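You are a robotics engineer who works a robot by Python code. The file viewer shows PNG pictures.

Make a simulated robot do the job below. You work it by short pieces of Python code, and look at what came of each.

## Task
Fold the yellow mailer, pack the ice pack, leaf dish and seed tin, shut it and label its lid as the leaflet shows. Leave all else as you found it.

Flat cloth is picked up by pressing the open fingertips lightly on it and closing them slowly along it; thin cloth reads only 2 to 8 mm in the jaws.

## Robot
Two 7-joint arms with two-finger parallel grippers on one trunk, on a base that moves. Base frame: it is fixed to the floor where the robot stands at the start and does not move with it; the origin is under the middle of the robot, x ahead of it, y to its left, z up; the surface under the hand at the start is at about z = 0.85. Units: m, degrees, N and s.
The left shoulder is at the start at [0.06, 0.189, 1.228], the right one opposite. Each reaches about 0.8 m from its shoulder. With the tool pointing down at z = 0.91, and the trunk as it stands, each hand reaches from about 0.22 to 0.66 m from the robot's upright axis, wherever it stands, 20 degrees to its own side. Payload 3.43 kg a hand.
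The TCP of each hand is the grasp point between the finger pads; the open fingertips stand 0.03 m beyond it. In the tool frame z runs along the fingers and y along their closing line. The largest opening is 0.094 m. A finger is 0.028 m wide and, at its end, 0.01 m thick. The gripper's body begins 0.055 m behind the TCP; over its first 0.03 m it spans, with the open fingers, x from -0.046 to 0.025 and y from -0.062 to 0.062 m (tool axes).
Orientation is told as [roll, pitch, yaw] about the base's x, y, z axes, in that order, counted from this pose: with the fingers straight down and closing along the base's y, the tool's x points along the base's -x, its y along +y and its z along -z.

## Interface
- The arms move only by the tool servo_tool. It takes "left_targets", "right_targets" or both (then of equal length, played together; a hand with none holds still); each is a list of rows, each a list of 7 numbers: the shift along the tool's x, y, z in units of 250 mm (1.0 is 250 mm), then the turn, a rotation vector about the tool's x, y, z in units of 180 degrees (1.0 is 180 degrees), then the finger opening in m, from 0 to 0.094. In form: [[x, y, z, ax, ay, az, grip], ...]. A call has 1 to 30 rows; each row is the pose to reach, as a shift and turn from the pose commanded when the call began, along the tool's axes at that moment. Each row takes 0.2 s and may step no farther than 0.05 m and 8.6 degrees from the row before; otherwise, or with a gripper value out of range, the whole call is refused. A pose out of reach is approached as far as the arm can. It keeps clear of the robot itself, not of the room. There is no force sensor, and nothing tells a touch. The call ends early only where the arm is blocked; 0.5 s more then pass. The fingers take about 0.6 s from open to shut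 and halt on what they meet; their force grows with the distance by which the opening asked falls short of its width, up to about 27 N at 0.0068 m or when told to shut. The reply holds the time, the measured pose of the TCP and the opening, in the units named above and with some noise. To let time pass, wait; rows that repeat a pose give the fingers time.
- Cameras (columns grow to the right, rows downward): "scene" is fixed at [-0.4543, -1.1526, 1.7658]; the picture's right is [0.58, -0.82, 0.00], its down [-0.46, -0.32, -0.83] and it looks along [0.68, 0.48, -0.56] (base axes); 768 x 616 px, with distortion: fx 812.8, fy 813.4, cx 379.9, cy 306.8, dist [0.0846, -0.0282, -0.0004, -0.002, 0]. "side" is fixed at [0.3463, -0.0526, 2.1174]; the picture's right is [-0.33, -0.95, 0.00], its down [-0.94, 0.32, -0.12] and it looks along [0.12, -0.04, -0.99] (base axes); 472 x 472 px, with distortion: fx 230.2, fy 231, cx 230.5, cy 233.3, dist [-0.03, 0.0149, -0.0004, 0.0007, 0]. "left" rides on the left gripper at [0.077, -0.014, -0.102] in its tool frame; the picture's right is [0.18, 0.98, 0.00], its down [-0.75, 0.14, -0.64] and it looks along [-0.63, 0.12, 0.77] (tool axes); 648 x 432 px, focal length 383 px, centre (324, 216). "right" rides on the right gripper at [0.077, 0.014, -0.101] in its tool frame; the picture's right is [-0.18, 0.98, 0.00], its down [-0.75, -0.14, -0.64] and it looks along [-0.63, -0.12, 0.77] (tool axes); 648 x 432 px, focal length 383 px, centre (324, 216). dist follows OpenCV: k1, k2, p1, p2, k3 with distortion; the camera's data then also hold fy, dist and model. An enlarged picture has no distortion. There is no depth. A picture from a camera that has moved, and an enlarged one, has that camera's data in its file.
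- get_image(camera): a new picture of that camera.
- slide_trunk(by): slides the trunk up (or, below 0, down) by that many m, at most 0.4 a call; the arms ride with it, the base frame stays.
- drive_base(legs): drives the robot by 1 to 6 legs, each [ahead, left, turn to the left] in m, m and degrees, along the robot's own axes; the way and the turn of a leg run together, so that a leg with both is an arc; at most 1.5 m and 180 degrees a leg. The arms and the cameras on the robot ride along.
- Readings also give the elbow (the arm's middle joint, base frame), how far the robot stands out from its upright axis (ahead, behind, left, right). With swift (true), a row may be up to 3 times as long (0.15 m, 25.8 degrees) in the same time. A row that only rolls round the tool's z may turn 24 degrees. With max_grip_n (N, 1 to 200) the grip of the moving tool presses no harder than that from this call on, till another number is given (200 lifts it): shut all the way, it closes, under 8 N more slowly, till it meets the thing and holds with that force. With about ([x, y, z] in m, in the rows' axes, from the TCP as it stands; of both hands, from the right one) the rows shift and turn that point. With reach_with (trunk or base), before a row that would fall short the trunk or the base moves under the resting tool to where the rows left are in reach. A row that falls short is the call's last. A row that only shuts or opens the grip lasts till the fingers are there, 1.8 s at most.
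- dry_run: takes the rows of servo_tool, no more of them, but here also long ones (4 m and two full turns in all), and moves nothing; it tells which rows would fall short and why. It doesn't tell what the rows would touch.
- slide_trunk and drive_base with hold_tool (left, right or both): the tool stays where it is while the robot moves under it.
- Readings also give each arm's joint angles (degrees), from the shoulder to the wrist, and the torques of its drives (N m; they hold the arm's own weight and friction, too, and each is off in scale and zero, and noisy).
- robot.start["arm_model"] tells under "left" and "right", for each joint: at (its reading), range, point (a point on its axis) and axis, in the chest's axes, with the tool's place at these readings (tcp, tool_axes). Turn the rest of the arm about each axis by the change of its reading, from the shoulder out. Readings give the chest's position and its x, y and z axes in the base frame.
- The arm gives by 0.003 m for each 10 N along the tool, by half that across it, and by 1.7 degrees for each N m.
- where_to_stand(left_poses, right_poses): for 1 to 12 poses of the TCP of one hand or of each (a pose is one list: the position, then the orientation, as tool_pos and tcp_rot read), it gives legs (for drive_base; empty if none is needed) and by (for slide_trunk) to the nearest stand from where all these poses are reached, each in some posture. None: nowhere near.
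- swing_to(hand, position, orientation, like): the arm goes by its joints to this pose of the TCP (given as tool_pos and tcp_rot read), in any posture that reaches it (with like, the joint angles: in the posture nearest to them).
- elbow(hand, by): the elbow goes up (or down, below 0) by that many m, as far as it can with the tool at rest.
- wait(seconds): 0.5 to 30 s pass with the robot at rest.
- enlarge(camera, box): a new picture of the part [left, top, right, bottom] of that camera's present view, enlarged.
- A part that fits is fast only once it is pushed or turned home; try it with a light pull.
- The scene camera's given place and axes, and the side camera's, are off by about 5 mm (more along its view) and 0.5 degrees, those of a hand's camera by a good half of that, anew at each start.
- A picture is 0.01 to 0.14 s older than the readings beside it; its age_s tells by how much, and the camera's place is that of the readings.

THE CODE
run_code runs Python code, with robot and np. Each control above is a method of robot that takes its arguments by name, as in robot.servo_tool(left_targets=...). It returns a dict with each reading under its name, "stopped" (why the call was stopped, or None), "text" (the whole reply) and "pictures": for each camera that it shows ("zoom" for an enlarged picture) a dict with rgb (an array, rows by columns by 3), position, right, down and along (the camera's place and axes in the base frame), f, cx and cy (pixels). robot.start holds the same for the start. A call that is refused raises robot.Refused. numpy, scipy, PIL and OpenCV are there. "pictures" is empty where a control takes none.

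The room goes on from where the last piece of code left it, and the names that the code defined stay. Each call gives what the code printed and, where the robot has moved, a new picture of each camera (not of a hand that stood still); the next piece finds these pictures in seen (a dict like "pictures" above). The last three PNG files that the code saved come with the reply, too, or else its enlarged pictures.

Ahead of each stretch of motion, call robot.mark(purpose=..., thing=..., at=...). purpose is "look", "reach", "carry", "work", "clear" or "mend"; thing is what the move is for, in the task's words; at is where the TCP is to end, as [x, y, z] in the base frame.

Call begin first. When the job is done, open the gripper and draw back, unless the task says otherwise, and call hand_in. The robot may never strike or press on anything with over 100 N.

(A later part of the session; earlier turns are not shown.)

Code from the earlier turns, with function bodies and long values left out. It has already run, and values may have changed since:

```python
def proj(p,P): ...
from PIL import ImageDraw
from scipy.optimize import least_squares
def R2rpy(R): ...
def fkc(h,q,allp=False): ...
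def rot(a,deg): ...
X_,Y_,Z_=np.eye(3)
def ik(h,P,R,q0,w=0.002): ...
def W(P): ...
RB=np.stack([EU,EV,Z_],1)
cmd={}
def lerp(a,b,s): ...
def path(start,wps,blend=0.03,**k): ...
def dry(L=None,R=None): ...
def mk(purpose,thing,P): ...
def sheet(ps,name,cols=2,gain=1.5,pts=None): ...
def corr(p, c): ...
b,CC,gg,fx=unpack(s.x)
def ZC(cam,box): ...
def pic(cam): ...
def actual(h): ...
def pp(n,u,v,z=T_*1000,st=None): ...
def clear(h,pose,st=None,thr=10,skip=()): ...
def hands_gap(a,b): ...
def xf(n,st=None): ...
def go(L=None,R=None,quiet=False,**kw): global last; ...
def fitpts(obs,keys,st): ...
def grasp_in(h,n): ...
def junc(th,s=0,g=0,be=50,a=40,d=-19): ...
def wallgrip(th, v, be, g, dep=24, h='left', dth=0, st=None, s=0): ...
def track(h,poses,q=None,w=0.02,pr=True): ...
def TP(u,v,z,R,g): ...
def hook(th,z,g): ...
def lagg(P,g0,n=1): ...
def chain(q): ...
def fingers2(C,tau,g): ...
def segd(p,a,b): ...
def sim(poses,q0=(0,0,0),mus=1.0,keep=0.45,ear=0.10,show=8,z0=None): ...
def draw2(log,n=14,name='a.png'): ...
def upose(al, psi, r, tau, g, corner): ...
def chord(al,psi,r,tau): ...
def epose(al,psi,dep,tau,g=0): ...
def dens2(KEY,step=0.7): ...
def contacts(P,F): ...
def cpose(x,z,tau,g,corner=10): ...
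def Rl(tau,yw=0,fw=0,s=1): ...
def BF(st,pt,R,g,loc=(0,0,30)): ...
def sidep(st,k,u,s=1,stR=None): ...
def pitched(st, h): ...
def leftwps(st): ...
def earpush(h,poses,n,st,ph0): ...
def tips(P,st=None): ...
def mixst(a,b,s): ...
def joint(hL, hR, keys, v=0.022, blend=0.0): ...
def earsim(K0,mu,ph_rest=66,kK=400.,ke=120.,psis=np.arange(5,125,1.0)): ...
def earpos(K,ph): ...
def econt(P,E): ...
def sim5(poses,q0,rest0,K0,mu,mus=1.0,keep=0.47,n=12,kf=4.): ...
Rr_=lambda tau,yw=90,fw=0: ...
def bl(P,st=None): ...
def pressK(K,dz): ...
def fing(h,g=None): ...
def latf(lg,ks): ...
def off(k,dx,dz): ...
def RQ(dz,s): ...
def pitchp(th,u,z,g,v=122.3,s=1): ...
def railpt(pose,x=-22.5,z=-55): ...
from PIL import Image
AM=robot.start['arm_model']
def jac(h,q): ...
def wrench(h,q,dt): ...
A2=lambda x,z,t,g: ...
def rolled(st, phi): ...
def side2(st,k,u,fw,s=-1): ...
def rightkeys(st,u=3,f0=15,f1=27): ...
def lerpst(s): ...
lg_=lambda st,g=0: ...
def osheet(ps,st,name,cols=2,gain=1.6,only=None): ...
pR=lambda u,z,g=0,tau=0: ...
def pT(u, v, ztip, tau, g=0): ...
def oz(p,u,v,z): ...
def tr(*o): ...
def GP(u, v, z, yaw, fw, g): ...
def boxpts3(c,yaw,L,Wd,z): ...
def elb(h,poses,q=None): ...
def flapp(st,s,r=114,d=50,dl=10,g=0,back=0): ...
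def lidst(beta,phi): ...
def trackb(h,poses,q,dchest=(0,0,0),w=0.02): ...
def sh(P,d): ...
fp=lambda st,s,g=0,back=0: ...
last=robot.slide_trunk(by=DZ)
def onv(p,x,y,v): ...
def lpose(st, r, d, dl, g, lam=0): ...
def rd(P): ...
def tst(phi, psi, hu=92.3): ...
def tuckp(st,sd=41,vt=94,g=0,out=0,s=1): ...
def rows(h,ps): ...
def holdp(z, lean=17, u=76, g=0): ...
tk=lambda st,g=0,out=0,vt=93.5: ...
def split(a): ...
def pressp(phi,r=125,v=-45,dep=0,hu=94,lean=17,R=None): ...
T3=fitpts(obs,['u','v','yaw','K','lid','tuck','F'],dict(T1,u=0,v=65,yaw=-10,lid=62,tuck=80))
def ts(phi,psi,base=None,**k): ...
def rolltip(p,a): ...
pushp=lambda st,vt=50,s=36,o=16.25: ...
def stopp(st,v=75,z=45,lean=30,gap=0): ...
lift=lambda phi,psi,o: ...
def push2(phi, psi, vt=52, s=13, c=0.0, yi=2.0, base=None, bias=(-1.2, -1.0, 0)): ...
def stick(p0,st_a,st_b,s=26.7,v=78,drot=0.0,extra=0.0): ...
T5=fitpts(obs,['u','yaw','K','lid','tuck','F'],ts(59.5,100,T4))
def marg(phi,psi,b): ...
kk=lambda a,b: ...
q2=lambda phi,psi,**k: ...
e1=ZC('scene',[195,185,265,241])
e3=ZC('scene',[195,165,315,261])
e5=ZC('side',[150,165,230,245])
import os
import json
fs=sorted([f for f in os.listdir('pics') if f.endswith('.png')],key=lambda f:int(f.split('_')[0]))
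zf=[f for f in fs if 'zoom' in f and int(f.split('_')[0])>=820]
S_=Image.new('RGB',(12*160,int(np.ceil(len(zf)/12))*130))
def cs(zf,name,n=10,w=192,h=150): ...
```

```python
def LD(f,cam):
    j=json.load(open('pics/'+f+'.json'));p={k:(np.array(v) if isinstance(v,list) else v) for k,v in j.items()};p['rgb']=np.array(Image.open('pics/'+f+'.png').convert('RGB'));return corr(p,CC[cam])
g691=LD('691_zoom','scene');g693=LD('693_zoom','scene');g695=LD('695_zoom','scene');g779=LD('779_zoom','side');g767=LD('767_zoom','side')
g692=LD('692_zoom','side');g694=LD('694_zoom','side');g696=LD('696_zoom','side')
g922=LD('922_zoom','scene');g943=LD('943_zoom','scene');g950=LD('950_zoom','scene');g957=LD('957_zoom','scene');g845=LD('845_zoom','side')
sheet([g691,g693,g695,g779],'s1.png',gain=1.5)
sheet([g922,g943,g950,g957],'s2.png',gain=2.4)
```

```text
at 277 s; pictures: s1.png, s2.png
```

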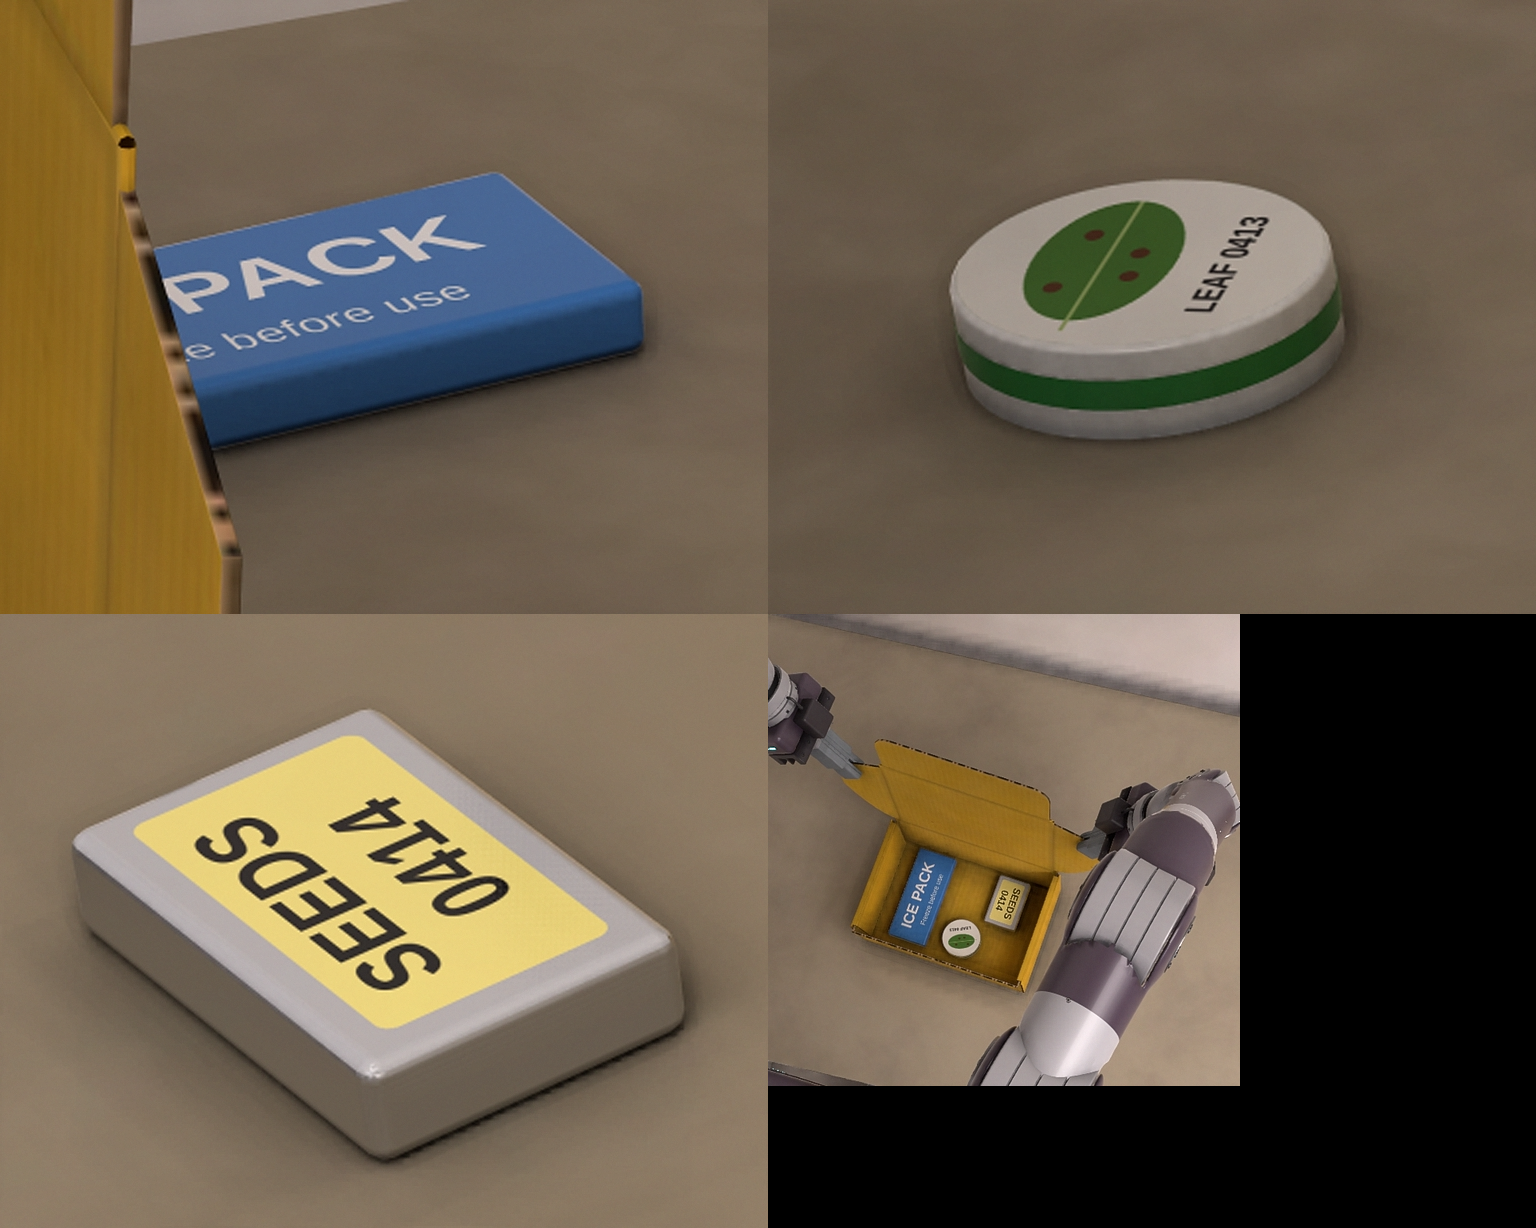

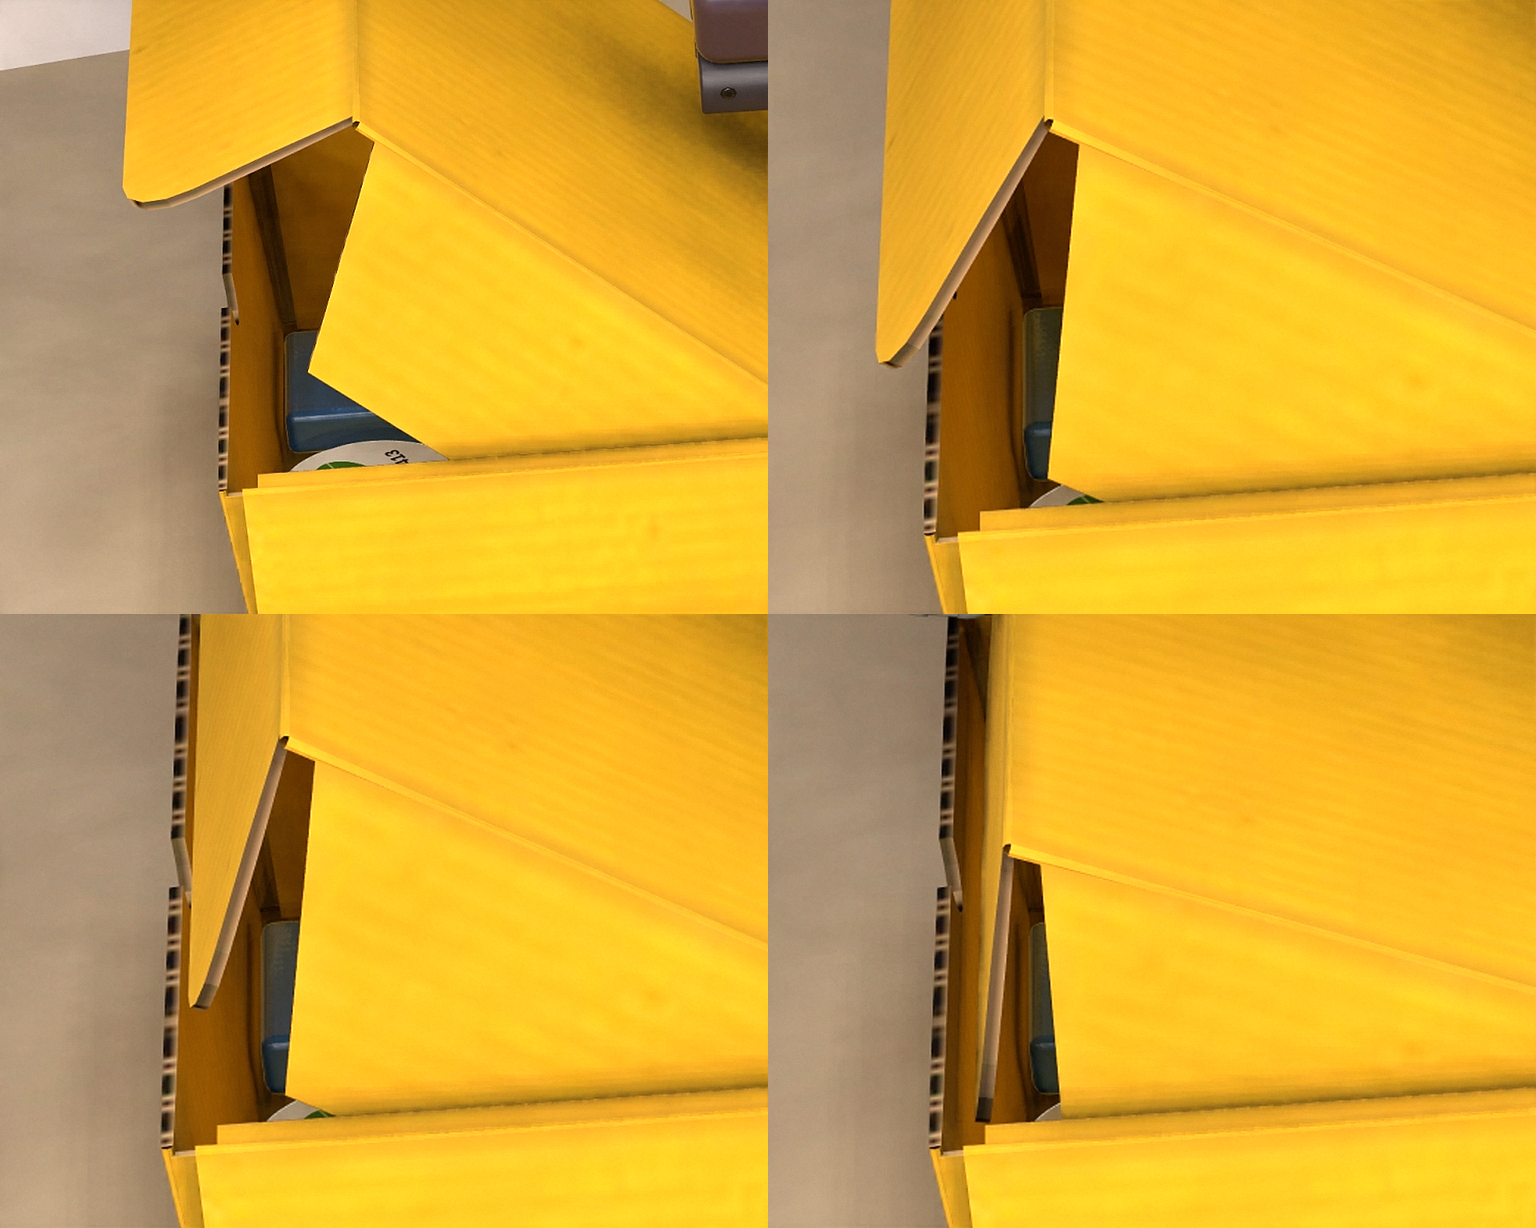

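```python
def hgt(p,bot,top):
    b=oz(p,*bot,0);f=lambda z:np.linalg.norm(oz(p,*top,z)[:2]-b[:2]);zz_=np.arange(0,40,0.25);return zz_[np.argmin([f(z) for z in zz_])]
print('pack h',hgt(g691,(643,350),(641,284)),'tin h',hgt(g695,(388,1160-614),(372,1068-614)),'dish h',hgt(g693,(1125-768,439),(1110-768,349)))
print('dish d',np.linalg.norm(oz(g693,950-768,290,13)-oz(g693,1333-768,245,13)))
def bz(p,x,y,z,st): return np.round(bl(oz(p,x,y,z)/1000,st),1)
for hp_ in (17,19):
    print('pack top z',hp_,[bz(g922,x,y,hp_,T3) for x,y in ((286,336),(286,416),(360,412))],[bz(g950,x,y,hp_,T5) for x,y in ((263,925-614),(262,1040-614))])
print('pack bottom',bz(g922,290,452,2,T3))
for hd in (17,):
    pts_=np.array([bz(g922,x,y,hd,T3)[:2] for x,y in ((291,470),(305,458),(330,447),(360,441),(390,440),(420,446),(446,459))]);print(pts_)
    r=least_squares(lambda c:np.linalg.norm(pts_-c[:2],axis=1)-c[2],[-45,-10,27]);print('dish',r.x)
stB=ts(86.3,92,T5)
print('tuck tip',bl(pp('tuck',386.3,0,0,stB),T5),'dust',bl(pp('dR',285.3,-181.6,0,stB),T5),bl(pp('dR',227.5,-181.6,0,stB),T5))
osheet([g922],ts(49.3,62),'s2.png',gain=2.2,only=['floor','F','iL'])
```

```text
pack h 12.75 tin h 14.5 dish h 15.0
dish d 55.93228048274092
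pack top z 17 [array([-76. ,  89.4,  17.6]), array([-76.4,  36.5,  17.6]), array([-54.4,  35.4,  17.6])] [array([-77.3,  89.4,  17.6]), array([-77.1,  36. ,  17.6])]
pack top z 19 [array([-75.8,  85.5,  19.6]), array([-76.2,  32.7,  19.6]), array([-54.1,  31.6,  19.6])] [array([-77. ,  85.5,  19.6]), array([-76.9,  32.2,  19.6])]
pack bottom [-76.8  41.7   2.6]
[[-75.1   1.8]
 [-71.    8.6]
 [-63.5  14.4]
 [-54.7  16.8]
 [-45.8  15.9]
 [-37.   10.6]
 [-29.5   1.1]]
dish [-52.6438  -7.7316  24.5296]
tuck tip [-80.8941  -0.      19.1003] dust [ -51.2523 -116.3355   20.4044] [   6.4272 -116.3355   16.6744]
at 277 s; pictures: s2.png
```

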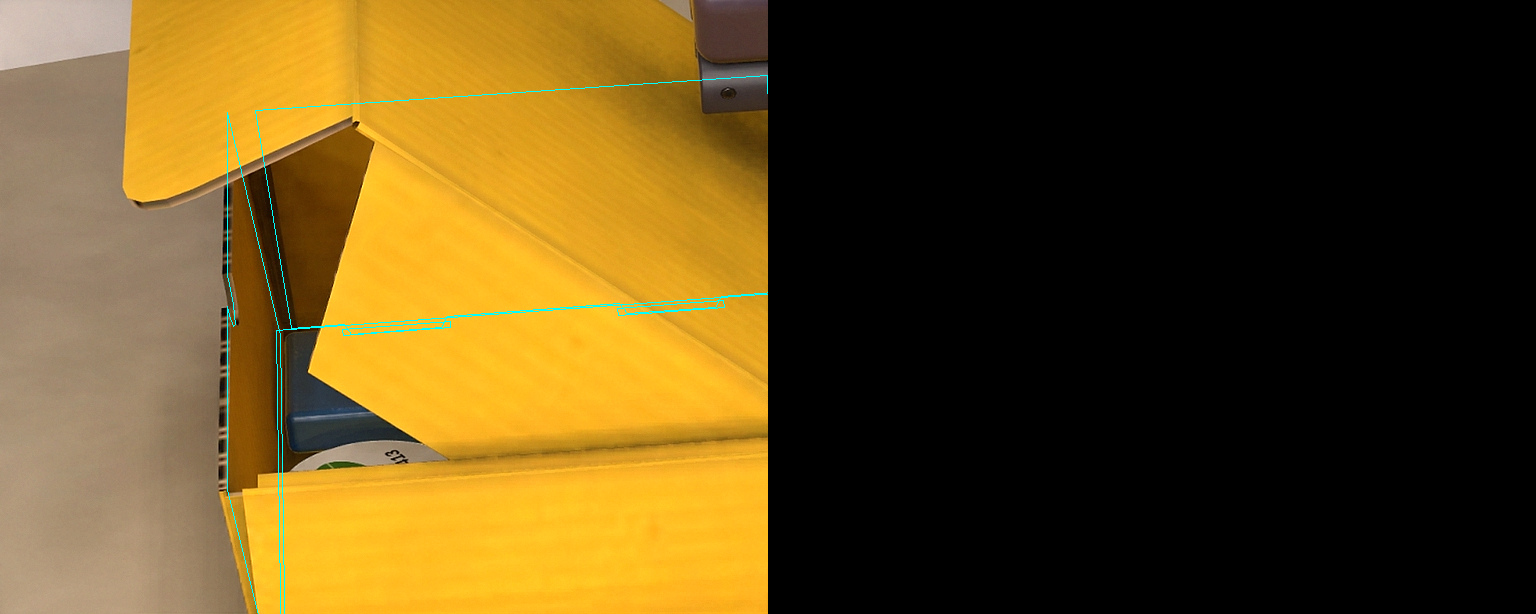

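```python
l1=ZC('scene',[250,405,390,517]);l2=ZC('side',[310,232,360,282]);l3=ZC('scene',[495,425,625,555]);l4=ZC('side',[355,190,400,225])
sheet([l1,l2,l3,l4],'s1.png',gain=1.3)
```

```text
at 277 s; pictures: s1.png
```

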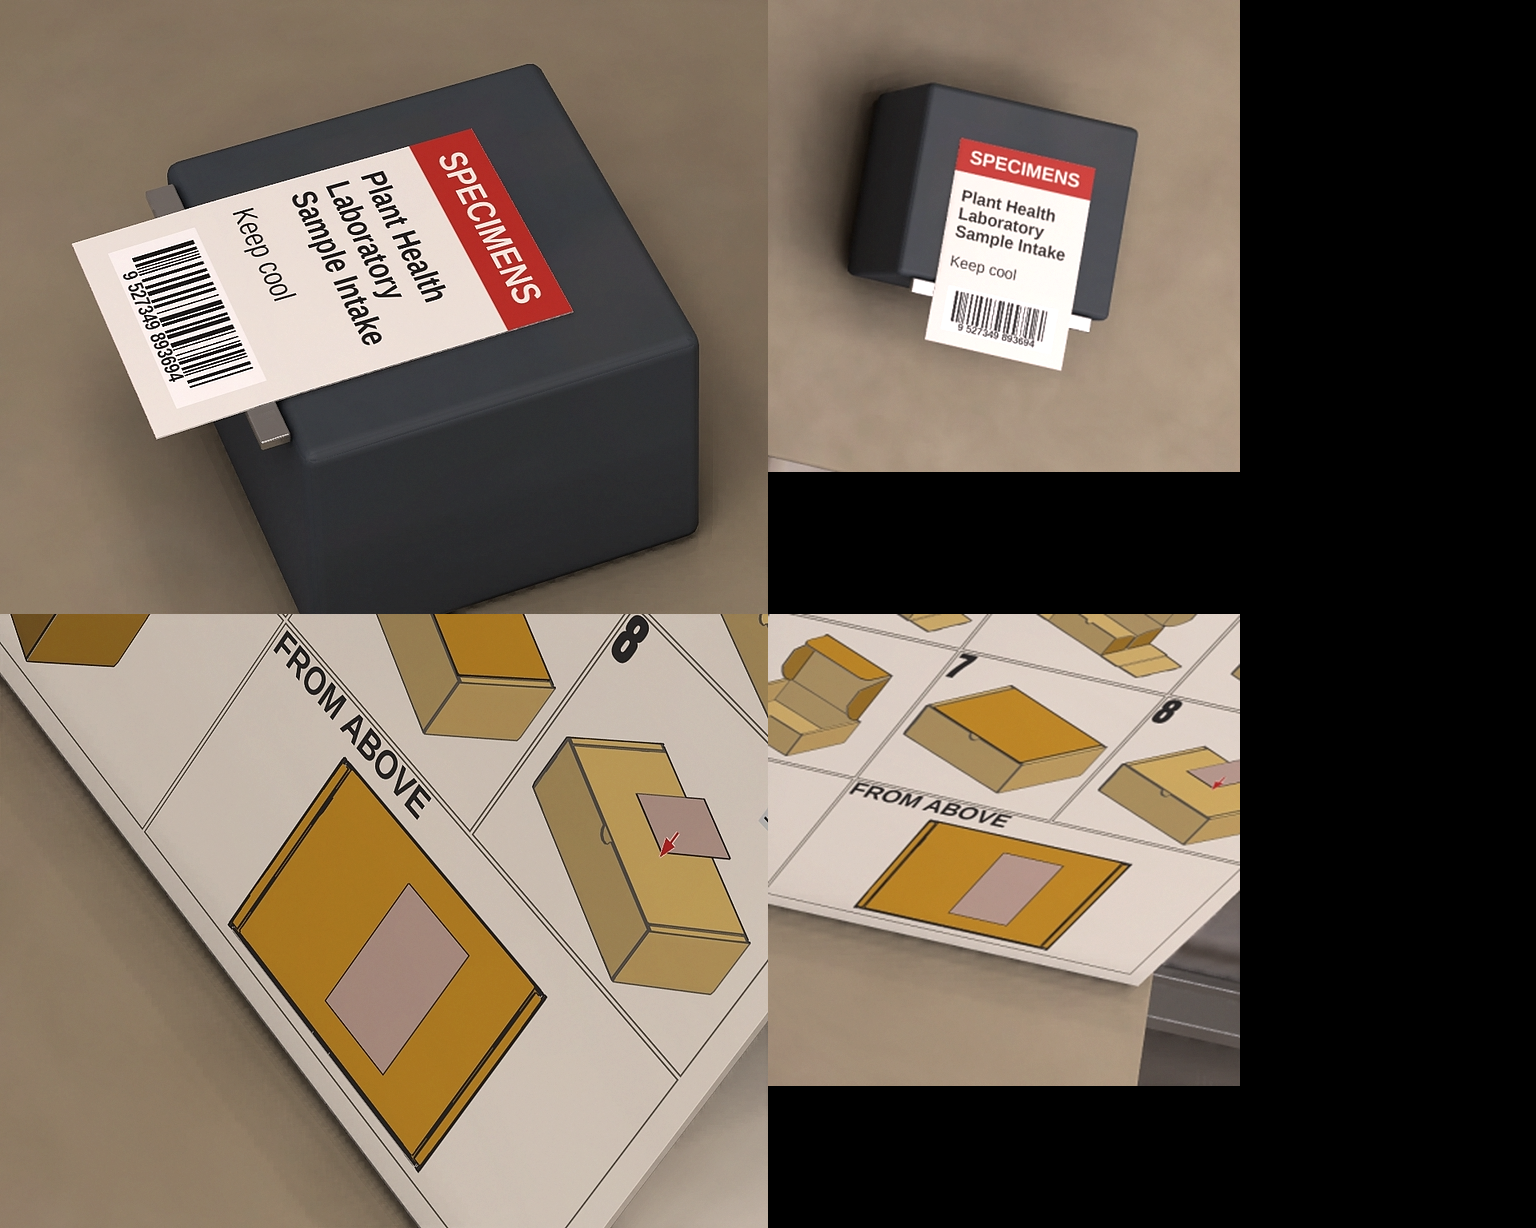

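```python
A_=[(72,244),(157,438),(573,312),(471,129)];B_=[(925-768,340),(1061-768,370),(1095-768,169),(961-768,139)]
LAB=[]
for a,b in zip(A_,B_):
    r=tr((l1,)+a,(l2,)+b);print(r)
for a,b in (((261,443),(1089-768,331)),((146,192),(912-768,291)),((698,345),(1137-768,131)),((535,66),(931-768,85))): print('pr',tr((l1,)+a,(l2,)+b))
print('printer h',hgt(l1,(697,528),(699,342)))
import cv2
# leaflet top view
src=np.float32([(230,925-614),(418,1171-614),(546,997-614),(345,758-614)]);dst=np.float32([(-82.5,125),(-82.5,-125),(82.5,-125),(82.5,125)])
Hm=cv2.getPerspectiveTransform(src,dst)
lab=cv2.perspectiveTransform(np.float32([[(325,1000-614),(383,1074-614),(469,956-614),(409,883-614)]]),Hm)[0];print(np.round(lab,1),lab.mean(0))
```

```text
(array([-115.5, -731.8,   73.6]), array([0.9, 0.9]))
(array([-107.8, -806.7,   73.4]), array([0.7, 0.7]))
(array([   4.4, -795.9,   73.9]), array([0.9, 0.9]))
(array([  -3.1, -721. ,   74.4]), array([0.9, 0.9]))
pr (array([ -82.8, -815.9,   73.1]), array([0.5, 0.5]))
pr (array([ -92.5, -718. ,   73.5]), array([0.6, 0.6]))
pr (array([  32.9, -814.1,   70.8]), array([1., 1.]))
pr (array([  21.3, -698.4,   71.4]), array([1., 1.]))
printer h 39.75
[[-57.2  18.4]
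 [-56.8 -56.8]
 [ 56.9 -57.3]
 [ 57.2  17.6]] [  0.0342 -19.5216]
at 277 s; pictures: none, as the robot has not moved
```

```python
LABC=np.array([-55.5,-763.9,73.9]);LABY=5.6
def Rh(yaw,pitch=0,cam=1):
    # fingers pointing along heading yaw, pitched down; closing vertical; camera to the left (cam=1) or right (-1)
    z=np.array([1.,0,0]);x=np.array([0,cam,0.]);return rot(Z_,yaw)@rot(Y_,pitch)@np.c_[x,np.cross(z,x),z]
def labp(C,yaw,pitch=0,cam=1,back=0,g=0,ins=18):
    R=Rh(yaw,pitch,cam);near=np.array(C,float)-rot(Z_,yaw)@np.array([56.5,0,0])
    return ((near+R[:,2]*(ins-30-back))/1000,R,g/1000)
def wp(p): return [float(x) for x in np.r_[W(p[0]),R2rpy(RB@p[1])]]
for cam in (1,-1):
  for bu,bv,by in ((7.5,60,-8.5),(7.5,-40,0),(0,-100,10)):
    C=np.array([bu,bv,95])+rot(Z_,by)@np.array([0,-19.5,0])
    RP_=[labp(LABC,LABY,0,cam,50),labp(LABC,LABY,0,cam),labp(C,by,7,cam),labp(C,by,7,cam,50)]
    LP_=[(np.array([C[0]+20,C[1]+15,105])/1000,Rl(30,90,25,1),0)]
    r=robot.where_to_stand(right_poses=[wp(p) for p in RP_],left_poses=[wp(p) for p in LP_]);print(cam,bu,bv,by,r['text'][:300])
print({k:AM['right'][k] for k in ('range',)})
```

```text
1 7.5 60 -8.5 legs: [[0.075, -0.15, 0.0]]
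by: -0.6
1 7.5 -40 0 legs: [[-0.075, -0.15, 0.0]]
by: -0.4
1 0 -100 10 legs: [[-0.075, -0.3, 0.0]]
by: -0.1
-1 7.5 60 -8.5 legs: [[0.075, -0.15, 0.0]]
by: -0.6
-1 7.5 -40 0 legs: [[-0.075, -0.15, 0.0]]
by: -0.4
-1 0 -100 10 legs: [[-0.075, -0.15, 0.0]]
by: -0.4
{'range': [[-129.0, 129.0], [-18.0, 155.0], [-26.0, 95.0], [2.0, 147.0], [-164.0, 164.0], [-115.0, 55.0], [-172.0, 172.0]]}
at 277 s; pictures: scene, side
```

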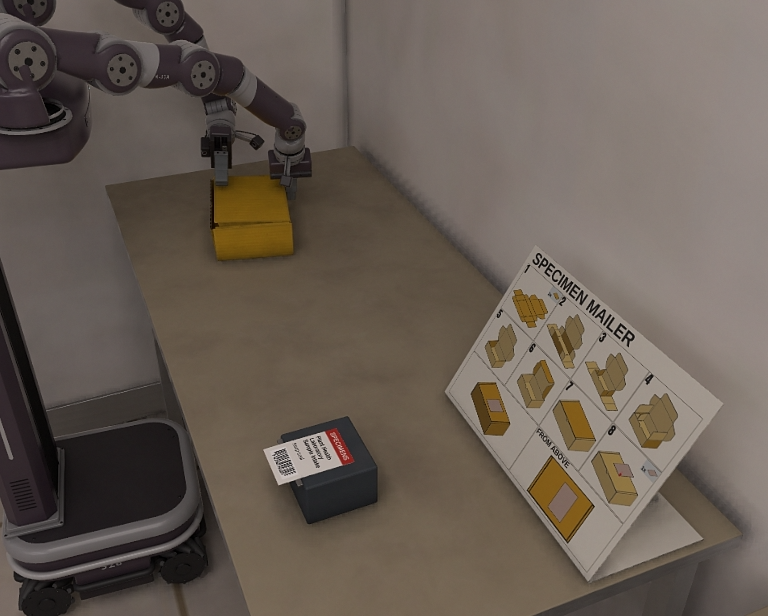

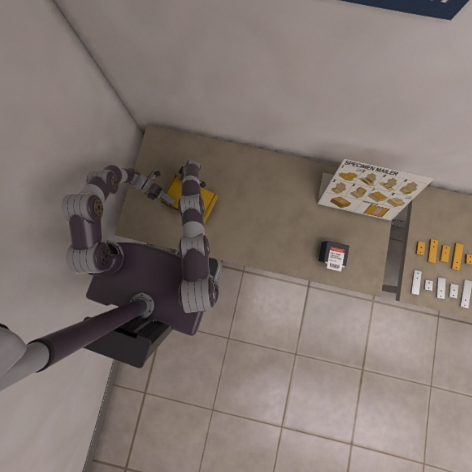

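```python
def iks(h,pose,S,hd=0,seeds=None,w=0.02):
    A=rot(Z_,hd);S=np.array(S)/1000;best=None
    for q0_ in seeds:
        q,e=ik(h,A.T@(pose[0]-S),A.T@pose[1],np.array(q0_,float),w)
        if best is None or e<best[1]-0.5: best=(q,e)
    q,e=best;pts=(S+fkc(h,q,True)[2]@A.T)*1000
    return q,e,pts
print(np.round(fkc('right',np.array(last['right_joint angles']),True)[2]*1000), np.round(fkc('right',np.array(last['right_joint angles']),True)[0]*1000))
sdR=[[-60,80,-10,80,-100,-60,60],[-60,80,0,80,-60,-80,-60],[-60,80,0,80,60,-80,60],[-60,80,0,80,0,40,0],[-90,60,20,100,0,-60,0],[-20,100,20,100,100,-80,-60]]
for S in ((-650,-190,390),(-650,-280,390),(-600,-300,390),(-700,-330,360)):
  print('stand',S)
  for name,C,y,pt in (('pick',LABC,LABY,0),('place now',(4.6,40.7,95),-8.5,7),('place shifted',(10,-80,95),8,7)):
    for cam in (1,-1):
        sols=[]
        for s0 in sdR:
            q,e,pts=iks('right',labp(C,y,pt,cam),S,0,[s0])
            if e<1: sols.append((np.round(q).astype(int).tolist(),np.round(pts[3]).astype(int).tolist()))
        print(' ',name,cam,sols[:2],len(sols))
```

```text
[[  58. -189. -100.]
 [  58. -189.    0.]
 [ 195. -123.  -45.]
 [ 337.  -56.  -87.]
 [ 415.  -18. -121.]
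 [ 536.   40. -246.]
 [ 540.   66. -311.]] [ 547.  115. -437.]
stand (-650, -190, 390)
  pick 1 [([57, 112, -12, 42, -68, -74, 124], [-432, -629, 268]), ([57, 112, -10, 41, -68, -74, 124], [-432, -629, 268])] 5
  pick -1 [([57, 112, -12, 42, -68, -74, -56], [-432, -629, 268]), ([57, 111, -9, 41, -68, -74, -56], [-432, -629, 267])] 5
  place now 1 [] 0
  place now -1 [] 0
  place shifted 1 [([-38, 89, -5, 81, 32, -70, 82], [-340, -181, 374]), ([-38, 85, 4, 75, 32, -70, 82], [-342, -183, 373])] 5
  place shifted -1 [([-38, 66, 66, 14, -142, 54, 69], [-402, -230, 324]), ([-38, 87, -1, 78, 32, -70, -98], [-341, -182, 374])] 6
stand (-650, -280, 390)
  pick 1 [([51, 98, -6, 73, -57, -82, 102], [-392, -712, 327]), ([51, 97, -4, 72, -57, -82, 102], [-393, -712, 327])] 5
  pick -1 [([51, 95, 1, 69, -57, -82, -77], [-394, -711, 326]), ([51, 95, 1, 69, -57, -82, -77], [-394, -711, 326])] 5
  place now 1 [] 0
  place now -1 [] 0
  place shifted 1 [([-47, 99, -11, 62, 46, -60, 69], [-374, -239, 337]), ([-47, 95, -3, 57, 46, -60, 68], [-375, -240, 336])] 6
  place shifted -1 [([-47, 83, 33, 25, -130, 54, 61], [-396, -262, 308]), ([-47, 97, -7, 60, 46, -60, -111], [-375, -239, 337])] 6
stand (-600, -300, 390)
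  pick 1 [([55, 94, -2, 84, -60, -88, 93], [-359, -747, 341]), ([55, 93, 0, 83, -60, -88, 94], [-359, -747, 341])] 5
  pick -1 [([55, 88, 9, 78, -60, -87, -86], [-362, -743, 340]), ([55, 89, 7, 79, -60, -88, -86], [-361, -744, 341])] 5
  place now 1 [] 0
  place now -1 [] 0
  place shifted 1 [([-53, 96, -9, 68, 50, -65, 71], [-349, -236, 351]), ([-53, 91, 0, 63, 50, -65, 70], [-350, -237, 349])] 6
  place shifted -1 [([-53, 79, 53, 3, -121, 54, 52], [-390, -290, 288]), ([-53, 94, -5, 66, 50, -65, -110], [-349, -236, 350])] 6
stand (-700, -330, 360)
  pick 1 [([41, 92, -5, 80, -47, -81, 100], [-401, -728, 329]), ([41, 91, -2, 78, -47, -81, 100], [-401, -728, 329])] 5
  pick -1 [([41, 89, 2, 76, -47, -81, -80], [-402, -727, 328]), ([41, 88, 3, 75, -47, -81, -80], [-402, -727, 328])] 5
  place now 1 [] 0
  place now -1 [] 0
  place shifted 1 [] 0
  place shifted -1 [] 0
at 277 s; pictures: none, as the robot has not moved
```

```python
obs=[(e1,(213,412),'lid',(316.8,-114.5,1.25)),(e3,(1376-768,369),'K',(158.2,-122,1.25)),(e3,(1395-768,572),'floor',(82.2,-124.5,0)),(e3,(914-768,611),'floor',(-82.2,-124.5,0)),
(e1,(171,484),'F',(-158.2,-122,1.25)),(e3,(871-768,96),'F',(-158.2,122,1.25)),(e5,(1168-768,806-614),'floor',(82.2,-124.5,0)),(e5,(1088-768,963-614),'floor',(-82.2,-124.5,0)),(e5,(919-768,672-614),'K',(158.2,122,1.25)),(e5,(1160-768,790-614),'K',(158.2,-122,1.25))]
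T6=fitpts(obs,['u','v','yaw','lid','F'],ts(86.3,92,T5))
for p,px,n,uv in obs: print(n,np.round(proj(p,W(pp(n,*uv,st=T6)))[0]-px,1),end=' ')
def tiltst(base,th,**k):
    b=dict(base);b.update(k);Rz=rot(Z_,b['yaw']);piv=np.array([b['u'],b['v'],b['z']])+Rz@np.array([81.5,0,0]);t=piv-Rz@rot(Y_,th)@np.array([81.5,0,0])
    b.update(u=t[0],v=t[1],z=t[2],pitch=th);return b
def supp(R,n):
    nl=R.T@n;sg=lambda a:np.sign(a)*(abs(a)>0.1);return np.array([sg(nl[0])*11,sg(nl[1])*7,27])+3*nl
RLs=rot(X_,-30)@np.c_[[1,0,0.],[0,0,1.],[0,-1.,0]]
if RLs[2,2]>0: RLs=rot(X_,30)@np.c_[[1,0,0.],[0,0,1.],[0,-1.,0]]
RRs=rot(Y_,-20)@Rl(40,90,0,-1)
print();print(np.round(RLs,2),np.round(cmd['left'][1],2),np.round(RRs,2))
def sq(st,d,z=45,u=-58):
    l=BF(st,(u,124.75+d,z),RLs,0,supp(RLs,np.array([0,-1.,0])));r=BF(st,(u,-124.75-d,z),RRs,0,supp(RRs,np.array([0,1.,0])));return l,r
FIN=dict(u=10,v=-45,yaw=6)
seq=[T6,tiltst(T6,22),tiltst(T6,45),tiltst(T6,22,u=9,v=5,yaw=-1),tiltst(T6,0,**FIN)]
for st in seq:
    l,r=sq(st,2);print(clear('left',l,st,12),clear('right',r,st,12))
track('left',[sq(s,0)[0] for s in seq]);track('right',[sq(s,0)[1] for s in seq]);
for S in ((-620,-200,390),(-600,-220,390),(-620,-240,390)):
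  C=np.array([10,-45,95])+rot(Z_,6)@np.array([0,-19.5,0])
  for name,C,y,pt in (('pick',LABC,LABY,0),('place',C,6,7)):
    q,e,pts=iks('right',labp(C,y,pt,1),S,0,sdR);print(S,name,np.round(q),round(e,1),np.round(pts[3]))
```

```text
{'u': 6.8, 'v': 59.3, 'yaw': -7.9, 'lid': 86.2, 'F': 84.4} rms 2.2
lid [ 2.3 -0.1] K [-0.3 -0.5] floor [1.5 3.4] floor [-2.4  4.3] F [-0.1 -3.5] F [-1.3 -2. ] floor [-0.8  5.4] floor [0.7 0.4] K [-0.1  0.2] K [-1.3 -1.8] 
[[ 1.    0.    0.  ]
 [ 0.   -0.5  -0.87]
 [ 0.    0.87 -0.5 ]] [[ 0.99  0.02 -0.17]
 [-0.15 -0.43 -0.89]
 [-0.09  0.9  -0.42]] [[ 0.22 -0.94  0.26]
 [-0.77  0.    0.64]
 [-0.6  -0.34 -0.72]]
['f+/F 12', 'f+/eFL 2', 'f+/dL 10', 'f+/oL 1', 'f+/iL 7', 'f-/eFL 7', 'f-/oL 6'] ['f+/eFR 2', 'f+/dR 9', 'f+/oR 1', 'f+/iR 7', 'f-/eFR 2', 'f-/dR 9', 'f-/oR 1', 'f-/iR 7']
['f+/F 12', 'f+/eFL 2', 'f+/dL 10', 'f+/oL 1', 'f+/iL 7', 'f-/eFL 7', 'f-/oL 6'] ['f+/eFR 2', 'f+/dR 9', 'f+/oR 1', 'f+/iR 7', 'f-/eFR 2', 'f-/dR 9', 'f-/oR 1', 'f-/iR 7']
['f+/F 12', 'f+/eFL 2', 'f+/dL 10', 'f+/oL 1', 'f+/iL 7', 'f-/eFL 7', 'f-/oL 6'] ['f+/eFR 2', 'f+/dR 9', 'f+/oR 1', 'f+/iR 7', 'f-/eFR 2', 'f-/dR 9', 'f-/oR 1', 'f-/iR 7']
['f+/F 12', 'f+/eFL 2', 'f+/dL 10', 'f+/oL 1', 'f+/iL 7', 'f-/eFL 7', 'f-/oL 6'] ['f+/eFR 2', 'f+/dR 9', 'f+/oR 1', 'f+/iR 7', 'f-/eFR 2', 'f-/dR 9', 'f-/oR 1', 'f-/iR 7']
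['f+/F 12', 'f+/eFL 2', 'f+/dL 10', 'f+/oL 1', 'f+/iL 7', 'f-/eFL 7', 'f-/oL 6'] ['f+/eFR 2', 'f+/dR 9', 'f+/oR 1', 'f+/iR 7', 'f-/eFR 2', 'f-/dR 9', 'f-/oR 1', 'f-/iR 7']
[  29   94   30   29 -135  -78  -68] 0.0
[  24   98   17   27 -141  -91  -39] 0.0
[  20  118  -12   20 -139 -107   -6] 25.6
[  20   89   15   57 -130  -74  -48] 0.0
[  17   82   36   64 -100  -60  -92] 0.0
[  5  50  83  52 -61 -46 -35] 0.1
[  6  49  58  67 -96 -40  11] 0.0
[   7   64   36   58 -130  -59   60] 0.0
[  15   54   54   58 -119  -45   21] 0.0
[  27   62   63   44 -111  -47  -15] 0.0
(-620, -200, 390) pick [ 60. 106. -10.  56. -68. -79. 116.] 0.0 [-407. -655.  297.]
(-620, -200, 390) place [-44.  90.  -5.  81.  41. -71.  80.] 0.0 [-333. -165.  374.]
(-600, -220, 390) pick [ 61. 101.  -8.  67. -68. -82. 108.] 0.0 [-389. -682.  316.]
(-600, -220, 390) place [-48.  90.  -5.  81.  44. -72.  79.] 0.0 [-328. -171.  373.]
(-620, -240, 390) pick [ 57. 100.  -7.  69. -64. -82. 106.] 0.0 [-392. -692.  320.]
(-620, -240, 390) place [-48.  93.  -8.  73.  46. -67.  74.] 0.0 [-348. -192.  359.]
at 277 s; pictures: none, as the robot has not moved
```

```python
RLs=rot(Y_,-24)@rot(X_,32)@np.c_[[1,0,0.],[0,0,1.],[0,-1.,0]]
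RRs=rot(Y_,-24)@Rl(40,90,0,-1)
ZS=47
seq=[T6,tiltst(T6,22,v=45,yaw=-6),tiltst(T6,45,v=20,yaw=-3),tiltst(T6,22,u=9,v=-18,yaw=2),tiltst(T6,0,**FIN)]
l0,r0=sq(T6,3,ZS)
def bsh(p,d,st=T6): return (p[0]+xf('floor',st)[0]@np.array(d)/1000,p[1],p[2])
lA=lerp(cmd['left'],l0,0.4);lA=(BF(T6,(-60,146,112),np.eye(3),0,(0,0,0))[0]-lA[1][:,2]*0.03,lA[1],0)
La=path('left',[bsh(cmd['left'],(0,8,10)),lA,bsh(l0,(0,18,10)),l0],blend=0.02,v=0.028)
rA=lerp(cmd['right'],r0,0.15);rA=(BF(T6,(104,40,112),np.eye(3),0,(0,0,0))[0]-rA[1][:,2]*0.03,rA[1],0)
rB=lerp(cmd['right'],r0,0.85);rB=(BF(T6,(-45,-152,112),np.eye(3),0,(0,0,0))[0]-rB[1][:,2]*0.03,rB[1],0)
Ra=path('right',[bsh(cmd['right'],(8,-4,14)),rA,rB,bsh(r0,(0,-20,12)),r0],blend=0.025,v=0.036)
print(len(La),len(Ra))
for p in La: print(tips([p],T6),clear('left',p,T6,9))
for p in Ra: print(tips([p],T6),clear('right',p,T6,9))
print(min(hands_gap(a,b) for a,b in zip(La+[La[-1]]*20,Ra)))
track('left',La[::3]+[sq(s,0,ZS)[0] for s in seq]);print();track('right',Ra[::2]+[sq(s,0,ZS)[1] for s in seq]);
for st in seq:
    l,r=sq(st,2,ZS);print([c for c in clear('left',l,st,20)+clear('right',r,st,20) if 'table' in c or c[0]!='f'])
```

```text
8 13
[(-61, 62, 110, 0)] []
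[(-61, 87, 111, 0)] []
[(-60, 111, 112, 0)] []
[(-60, 136, 110, 0)] []
[(-58, 147, 91, 0)] []
[(-56, 149, 67, 0)] []
[(-55, 141, 45, 0)] []
[(-55, 132, 40, 0)] ['f+/eFL 3', 'f+/oL 2', 'f+/iL 8', 'f-/eFL 9', 'f-/oL 7']
[(100, 77, 60, 0)] ['f+/K 4', 'f+/lid 5']
[(103, 58, 88, 0)] []
[(98, 34, 109, 0)] []
[(79, 7, 112, 0)] []
[(59, -18, 112, 0)] []
[(39, -44, 112, 0)] []
[(18, -70, 112, 0)] []
[(-2, -96, 112, 0)] []
[(-22, -122, 112, 0)] []
[(-42, -147, 107, 0)] []
[(-50, -155, 77, 0)] []
[(-54, -149, 46, 0)] []
[(-54, -137, 38, 0)] ['f+/eFR 3', 'f+/oR 2', 'f+/iR 8', 'f-/eFR 3', 'f-/oR 2', 'f-/iR 8']
86.82912086339739
[  22   72   45   43 -128  -76  -68] 0.0
[  31   74   43   39 -133  -78  -77] 0.0
[  34   85   43   30 -126  -72  -98] 0.0
[  33   85   45   30 -124  -71  -99] 0.0
[  26   76   41   38 -130  -73  -70] 0.0
[  18   84   26   33 -134  -84  -36] 0.0
[  19   64   57   45 -113  -63  -77] 0.0
[  18   68   74   37  -89  -61 -116] 0.0

[ -25  101  -13   48 -147  -36   97] 0.0
[ -20   80   -3   72 -125  -25   67] 0.0
[-16  56  35  71 -88 -23  22] 0.0
[-10  41  59  70 -67 -29  -8] 0.0
[  0  33  73  73 -60 -39 -28] 0.0
[  9  41  80  66 -60 -47 -42] 0.0
[  6  52  79  57 -55 -50 -44] 0.0
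[  5  52  79  57 -55 -50 -44] 0.0
[  9  51  53  72 -94 -40   2] 0.0
[  11   67   29   57 -136  -61   57] 0.0
[  18   57   49   60 -122  -46   16] 0.0
[  28   62   62   47 -106  -47  -23] 0.0
[]
[]
[]
[]
[]
at 277 s; pictures: none, as the robot has not moved
```

```python
l0,r0=sq(T6,4,ZS)
Ra=path('right',[bsh(cmd['right'],(9,-4,12)),rA,rB,bsh(r0,(0,-18,12)),r0],blend=0.025,v=0.036)
La=path('left',[bsh(cmd['left'],(0,8,10)),lA,bsh(l0,(0,16,10)),l0],blend=0.02,v=0.028,N=len(Ra))
if dry(La,Ra):
    mk('mend','mailer (contents under the tuck)',r0[0]);go(La,Ra)
    tqL=np.array(last['left_joint torques']);tqR=np.array(last['right_joint torques'])
    f1=ZC('scene',[180,165,320,277]);f2=ZC('side',[140,155,240,255]);f3=pic('left');f4=pic('right')
    osheet([f1,f2,f3,f4],T6,'s2.png',gain=1.4,only=['lid','oL','oR'])
    for h in ('left','right'):print(h,np.round((actual(h)-cmd[h][0])*1000,1))
```

```text
dry 13 rows: every row is in reach
t 280.9 chest [-435.    -0.6  509.6]
left cmd [-32.3 224.5  54. ] err [ 0.8  1.9 -1.1] rot [ 0.1  0.4 -0.1] gap 0.0 q [33.3, 86.5, 42.3, 30.1, -125.2, -72.0, -97.8] tq [-0.11, -14.8, -6.54, -3.02, 0.2, -0.98, -0.2]
right cmd [-77.7 -88.1  58.8] err [ 2.6 -1.8 -4.2] rot [ 0.   0.1 -0.2] gap 0.0 q [6.0, 85.8, 15.8, 104.6, -46.0, -61.5, -60.9] tq [0.37, -12.57, -4.66, 2.02, -0.53, -0.69, 0.03]
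left [ 0.4  1.  -0.6]
right [ 1.1 -1.2 -4. ]
at 281 s; pictures: scene, right, left, side, s2.png
```

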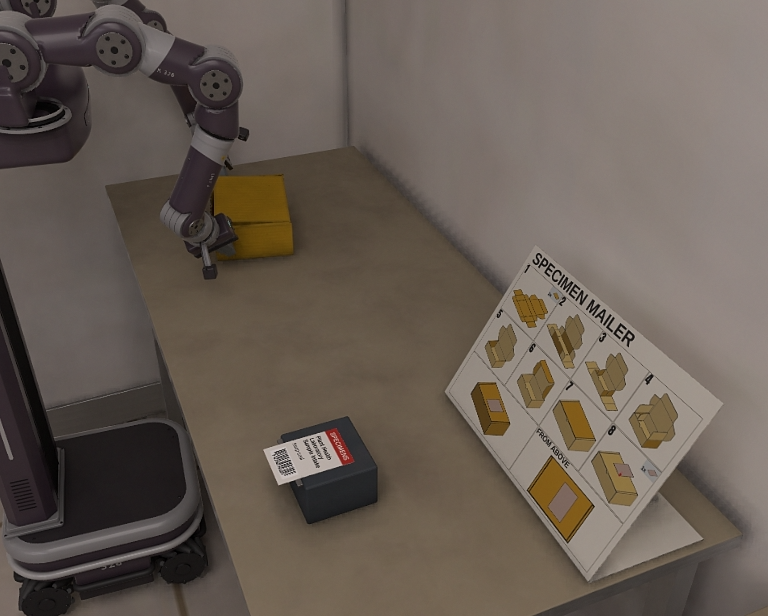

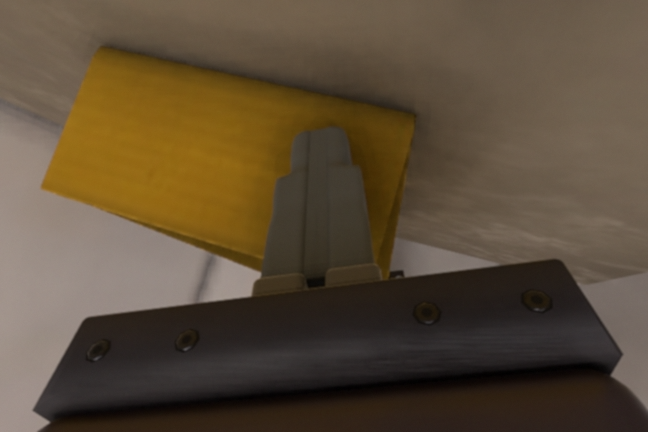

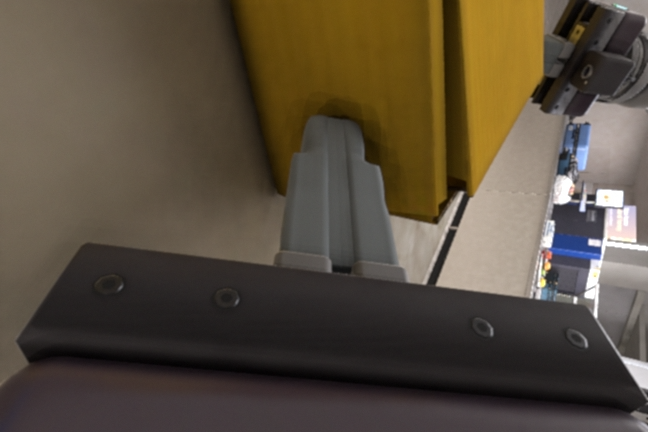

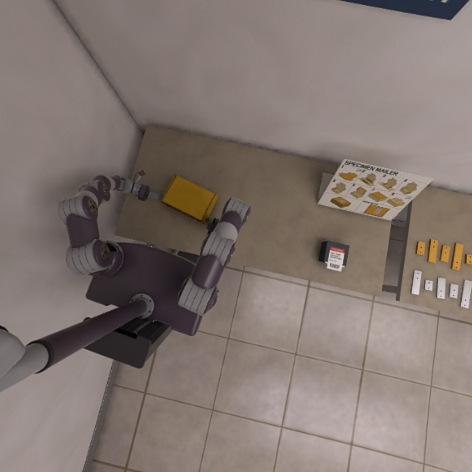

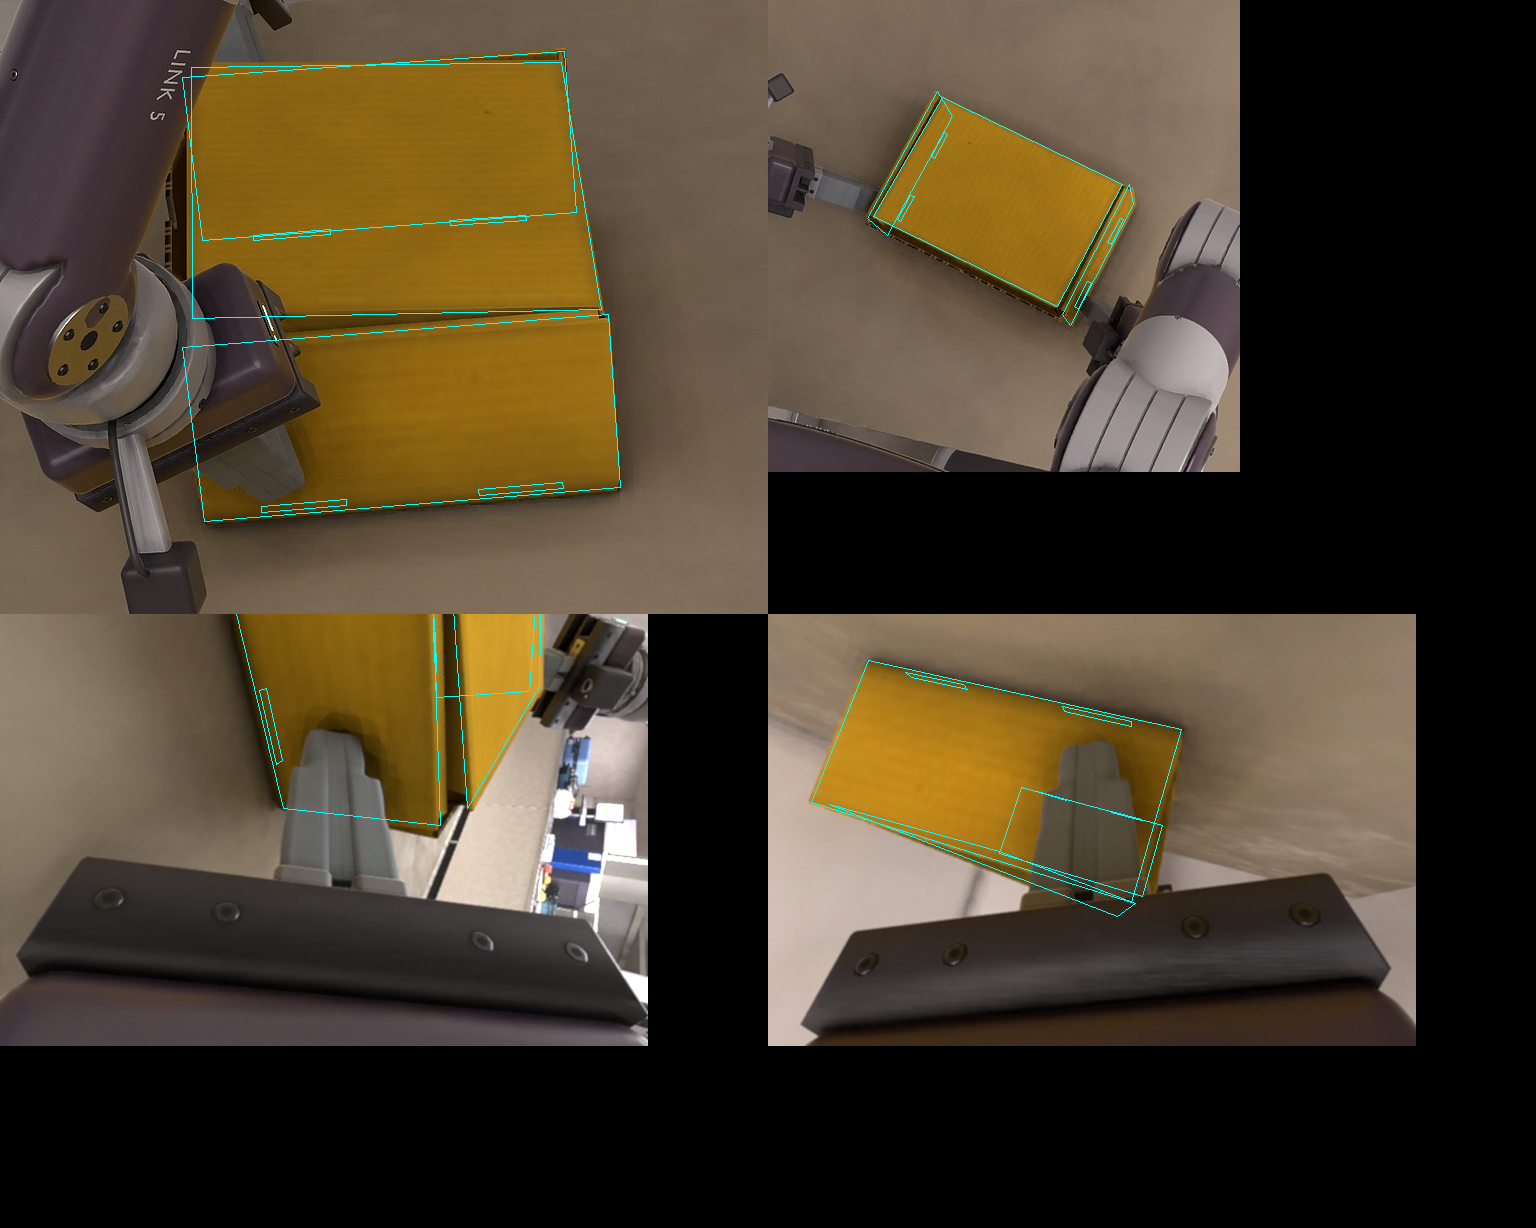

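```python
DSQ=-4.5
l1_,r1_=sq(T6,DSQ,ZS)
L,R=joint(None,None,[(l1_,r1_)],v=0.004)
mk('mend','mailer (contents under the tuck)',r1_[0]);go(L,R)
print(wrench('left',last['left_joint angles'],np.array(last['left_joint torques'])-tqL))
print(wrench('right',last['right_joint angles'],np.array(last['right_joint torques'])-tqR))
f1=ZC('scene',[180,165,320,277]);f2=ZC('side',[150,165,230,245]);f3=pic('left');f4=pic('right')
osheet([f1,f2,f3,f4],T6,'s2.png',gain=1.4,only=['oL','oR'])
```

```text
t 282.0 chest [-434.7   -0.5  509.6]
left cmd [-33.4 216.1  54. ] err [5.1 8.2 1.1] rot [0.8 0.1 0.2] gap 0.0 q [32.9, 85.1, 43.4, 30.8, -124.6, -70.8, -98.2] tq [-7.0, -9.8, -0.21, 2.22, -0.01, -3.34, -0.28]
right cmd [-76.6 -79.6  58.8] err [ 1.  -4.6 -0.8] rot [-0.4  0.2 -0.7] gap 0.0 q [4.1, 85.0, 16.1, 105.3, -43.8, -61.9, -60.6] tq [-5.82, -13.3, -5.17, 1.67, -3.16, -2.14, -0.02]
(array([ 7.6, 23.3, -8.3]), array([-1.61,  0.35, -0.93]), array([-0.  ,  0.04, -0.21,  0.26,  0.03,  0.05, -0.08]))
(array([ -2.6, -21.5,  -1.1]), array([ 0.31, -0.14, -0.02]), array([ 0.  , -0.02,  0.04, -0.03, -0.  ,  0.  ,  0.01]))
at 282 s; pictures: scene, right, side, s2.png
```

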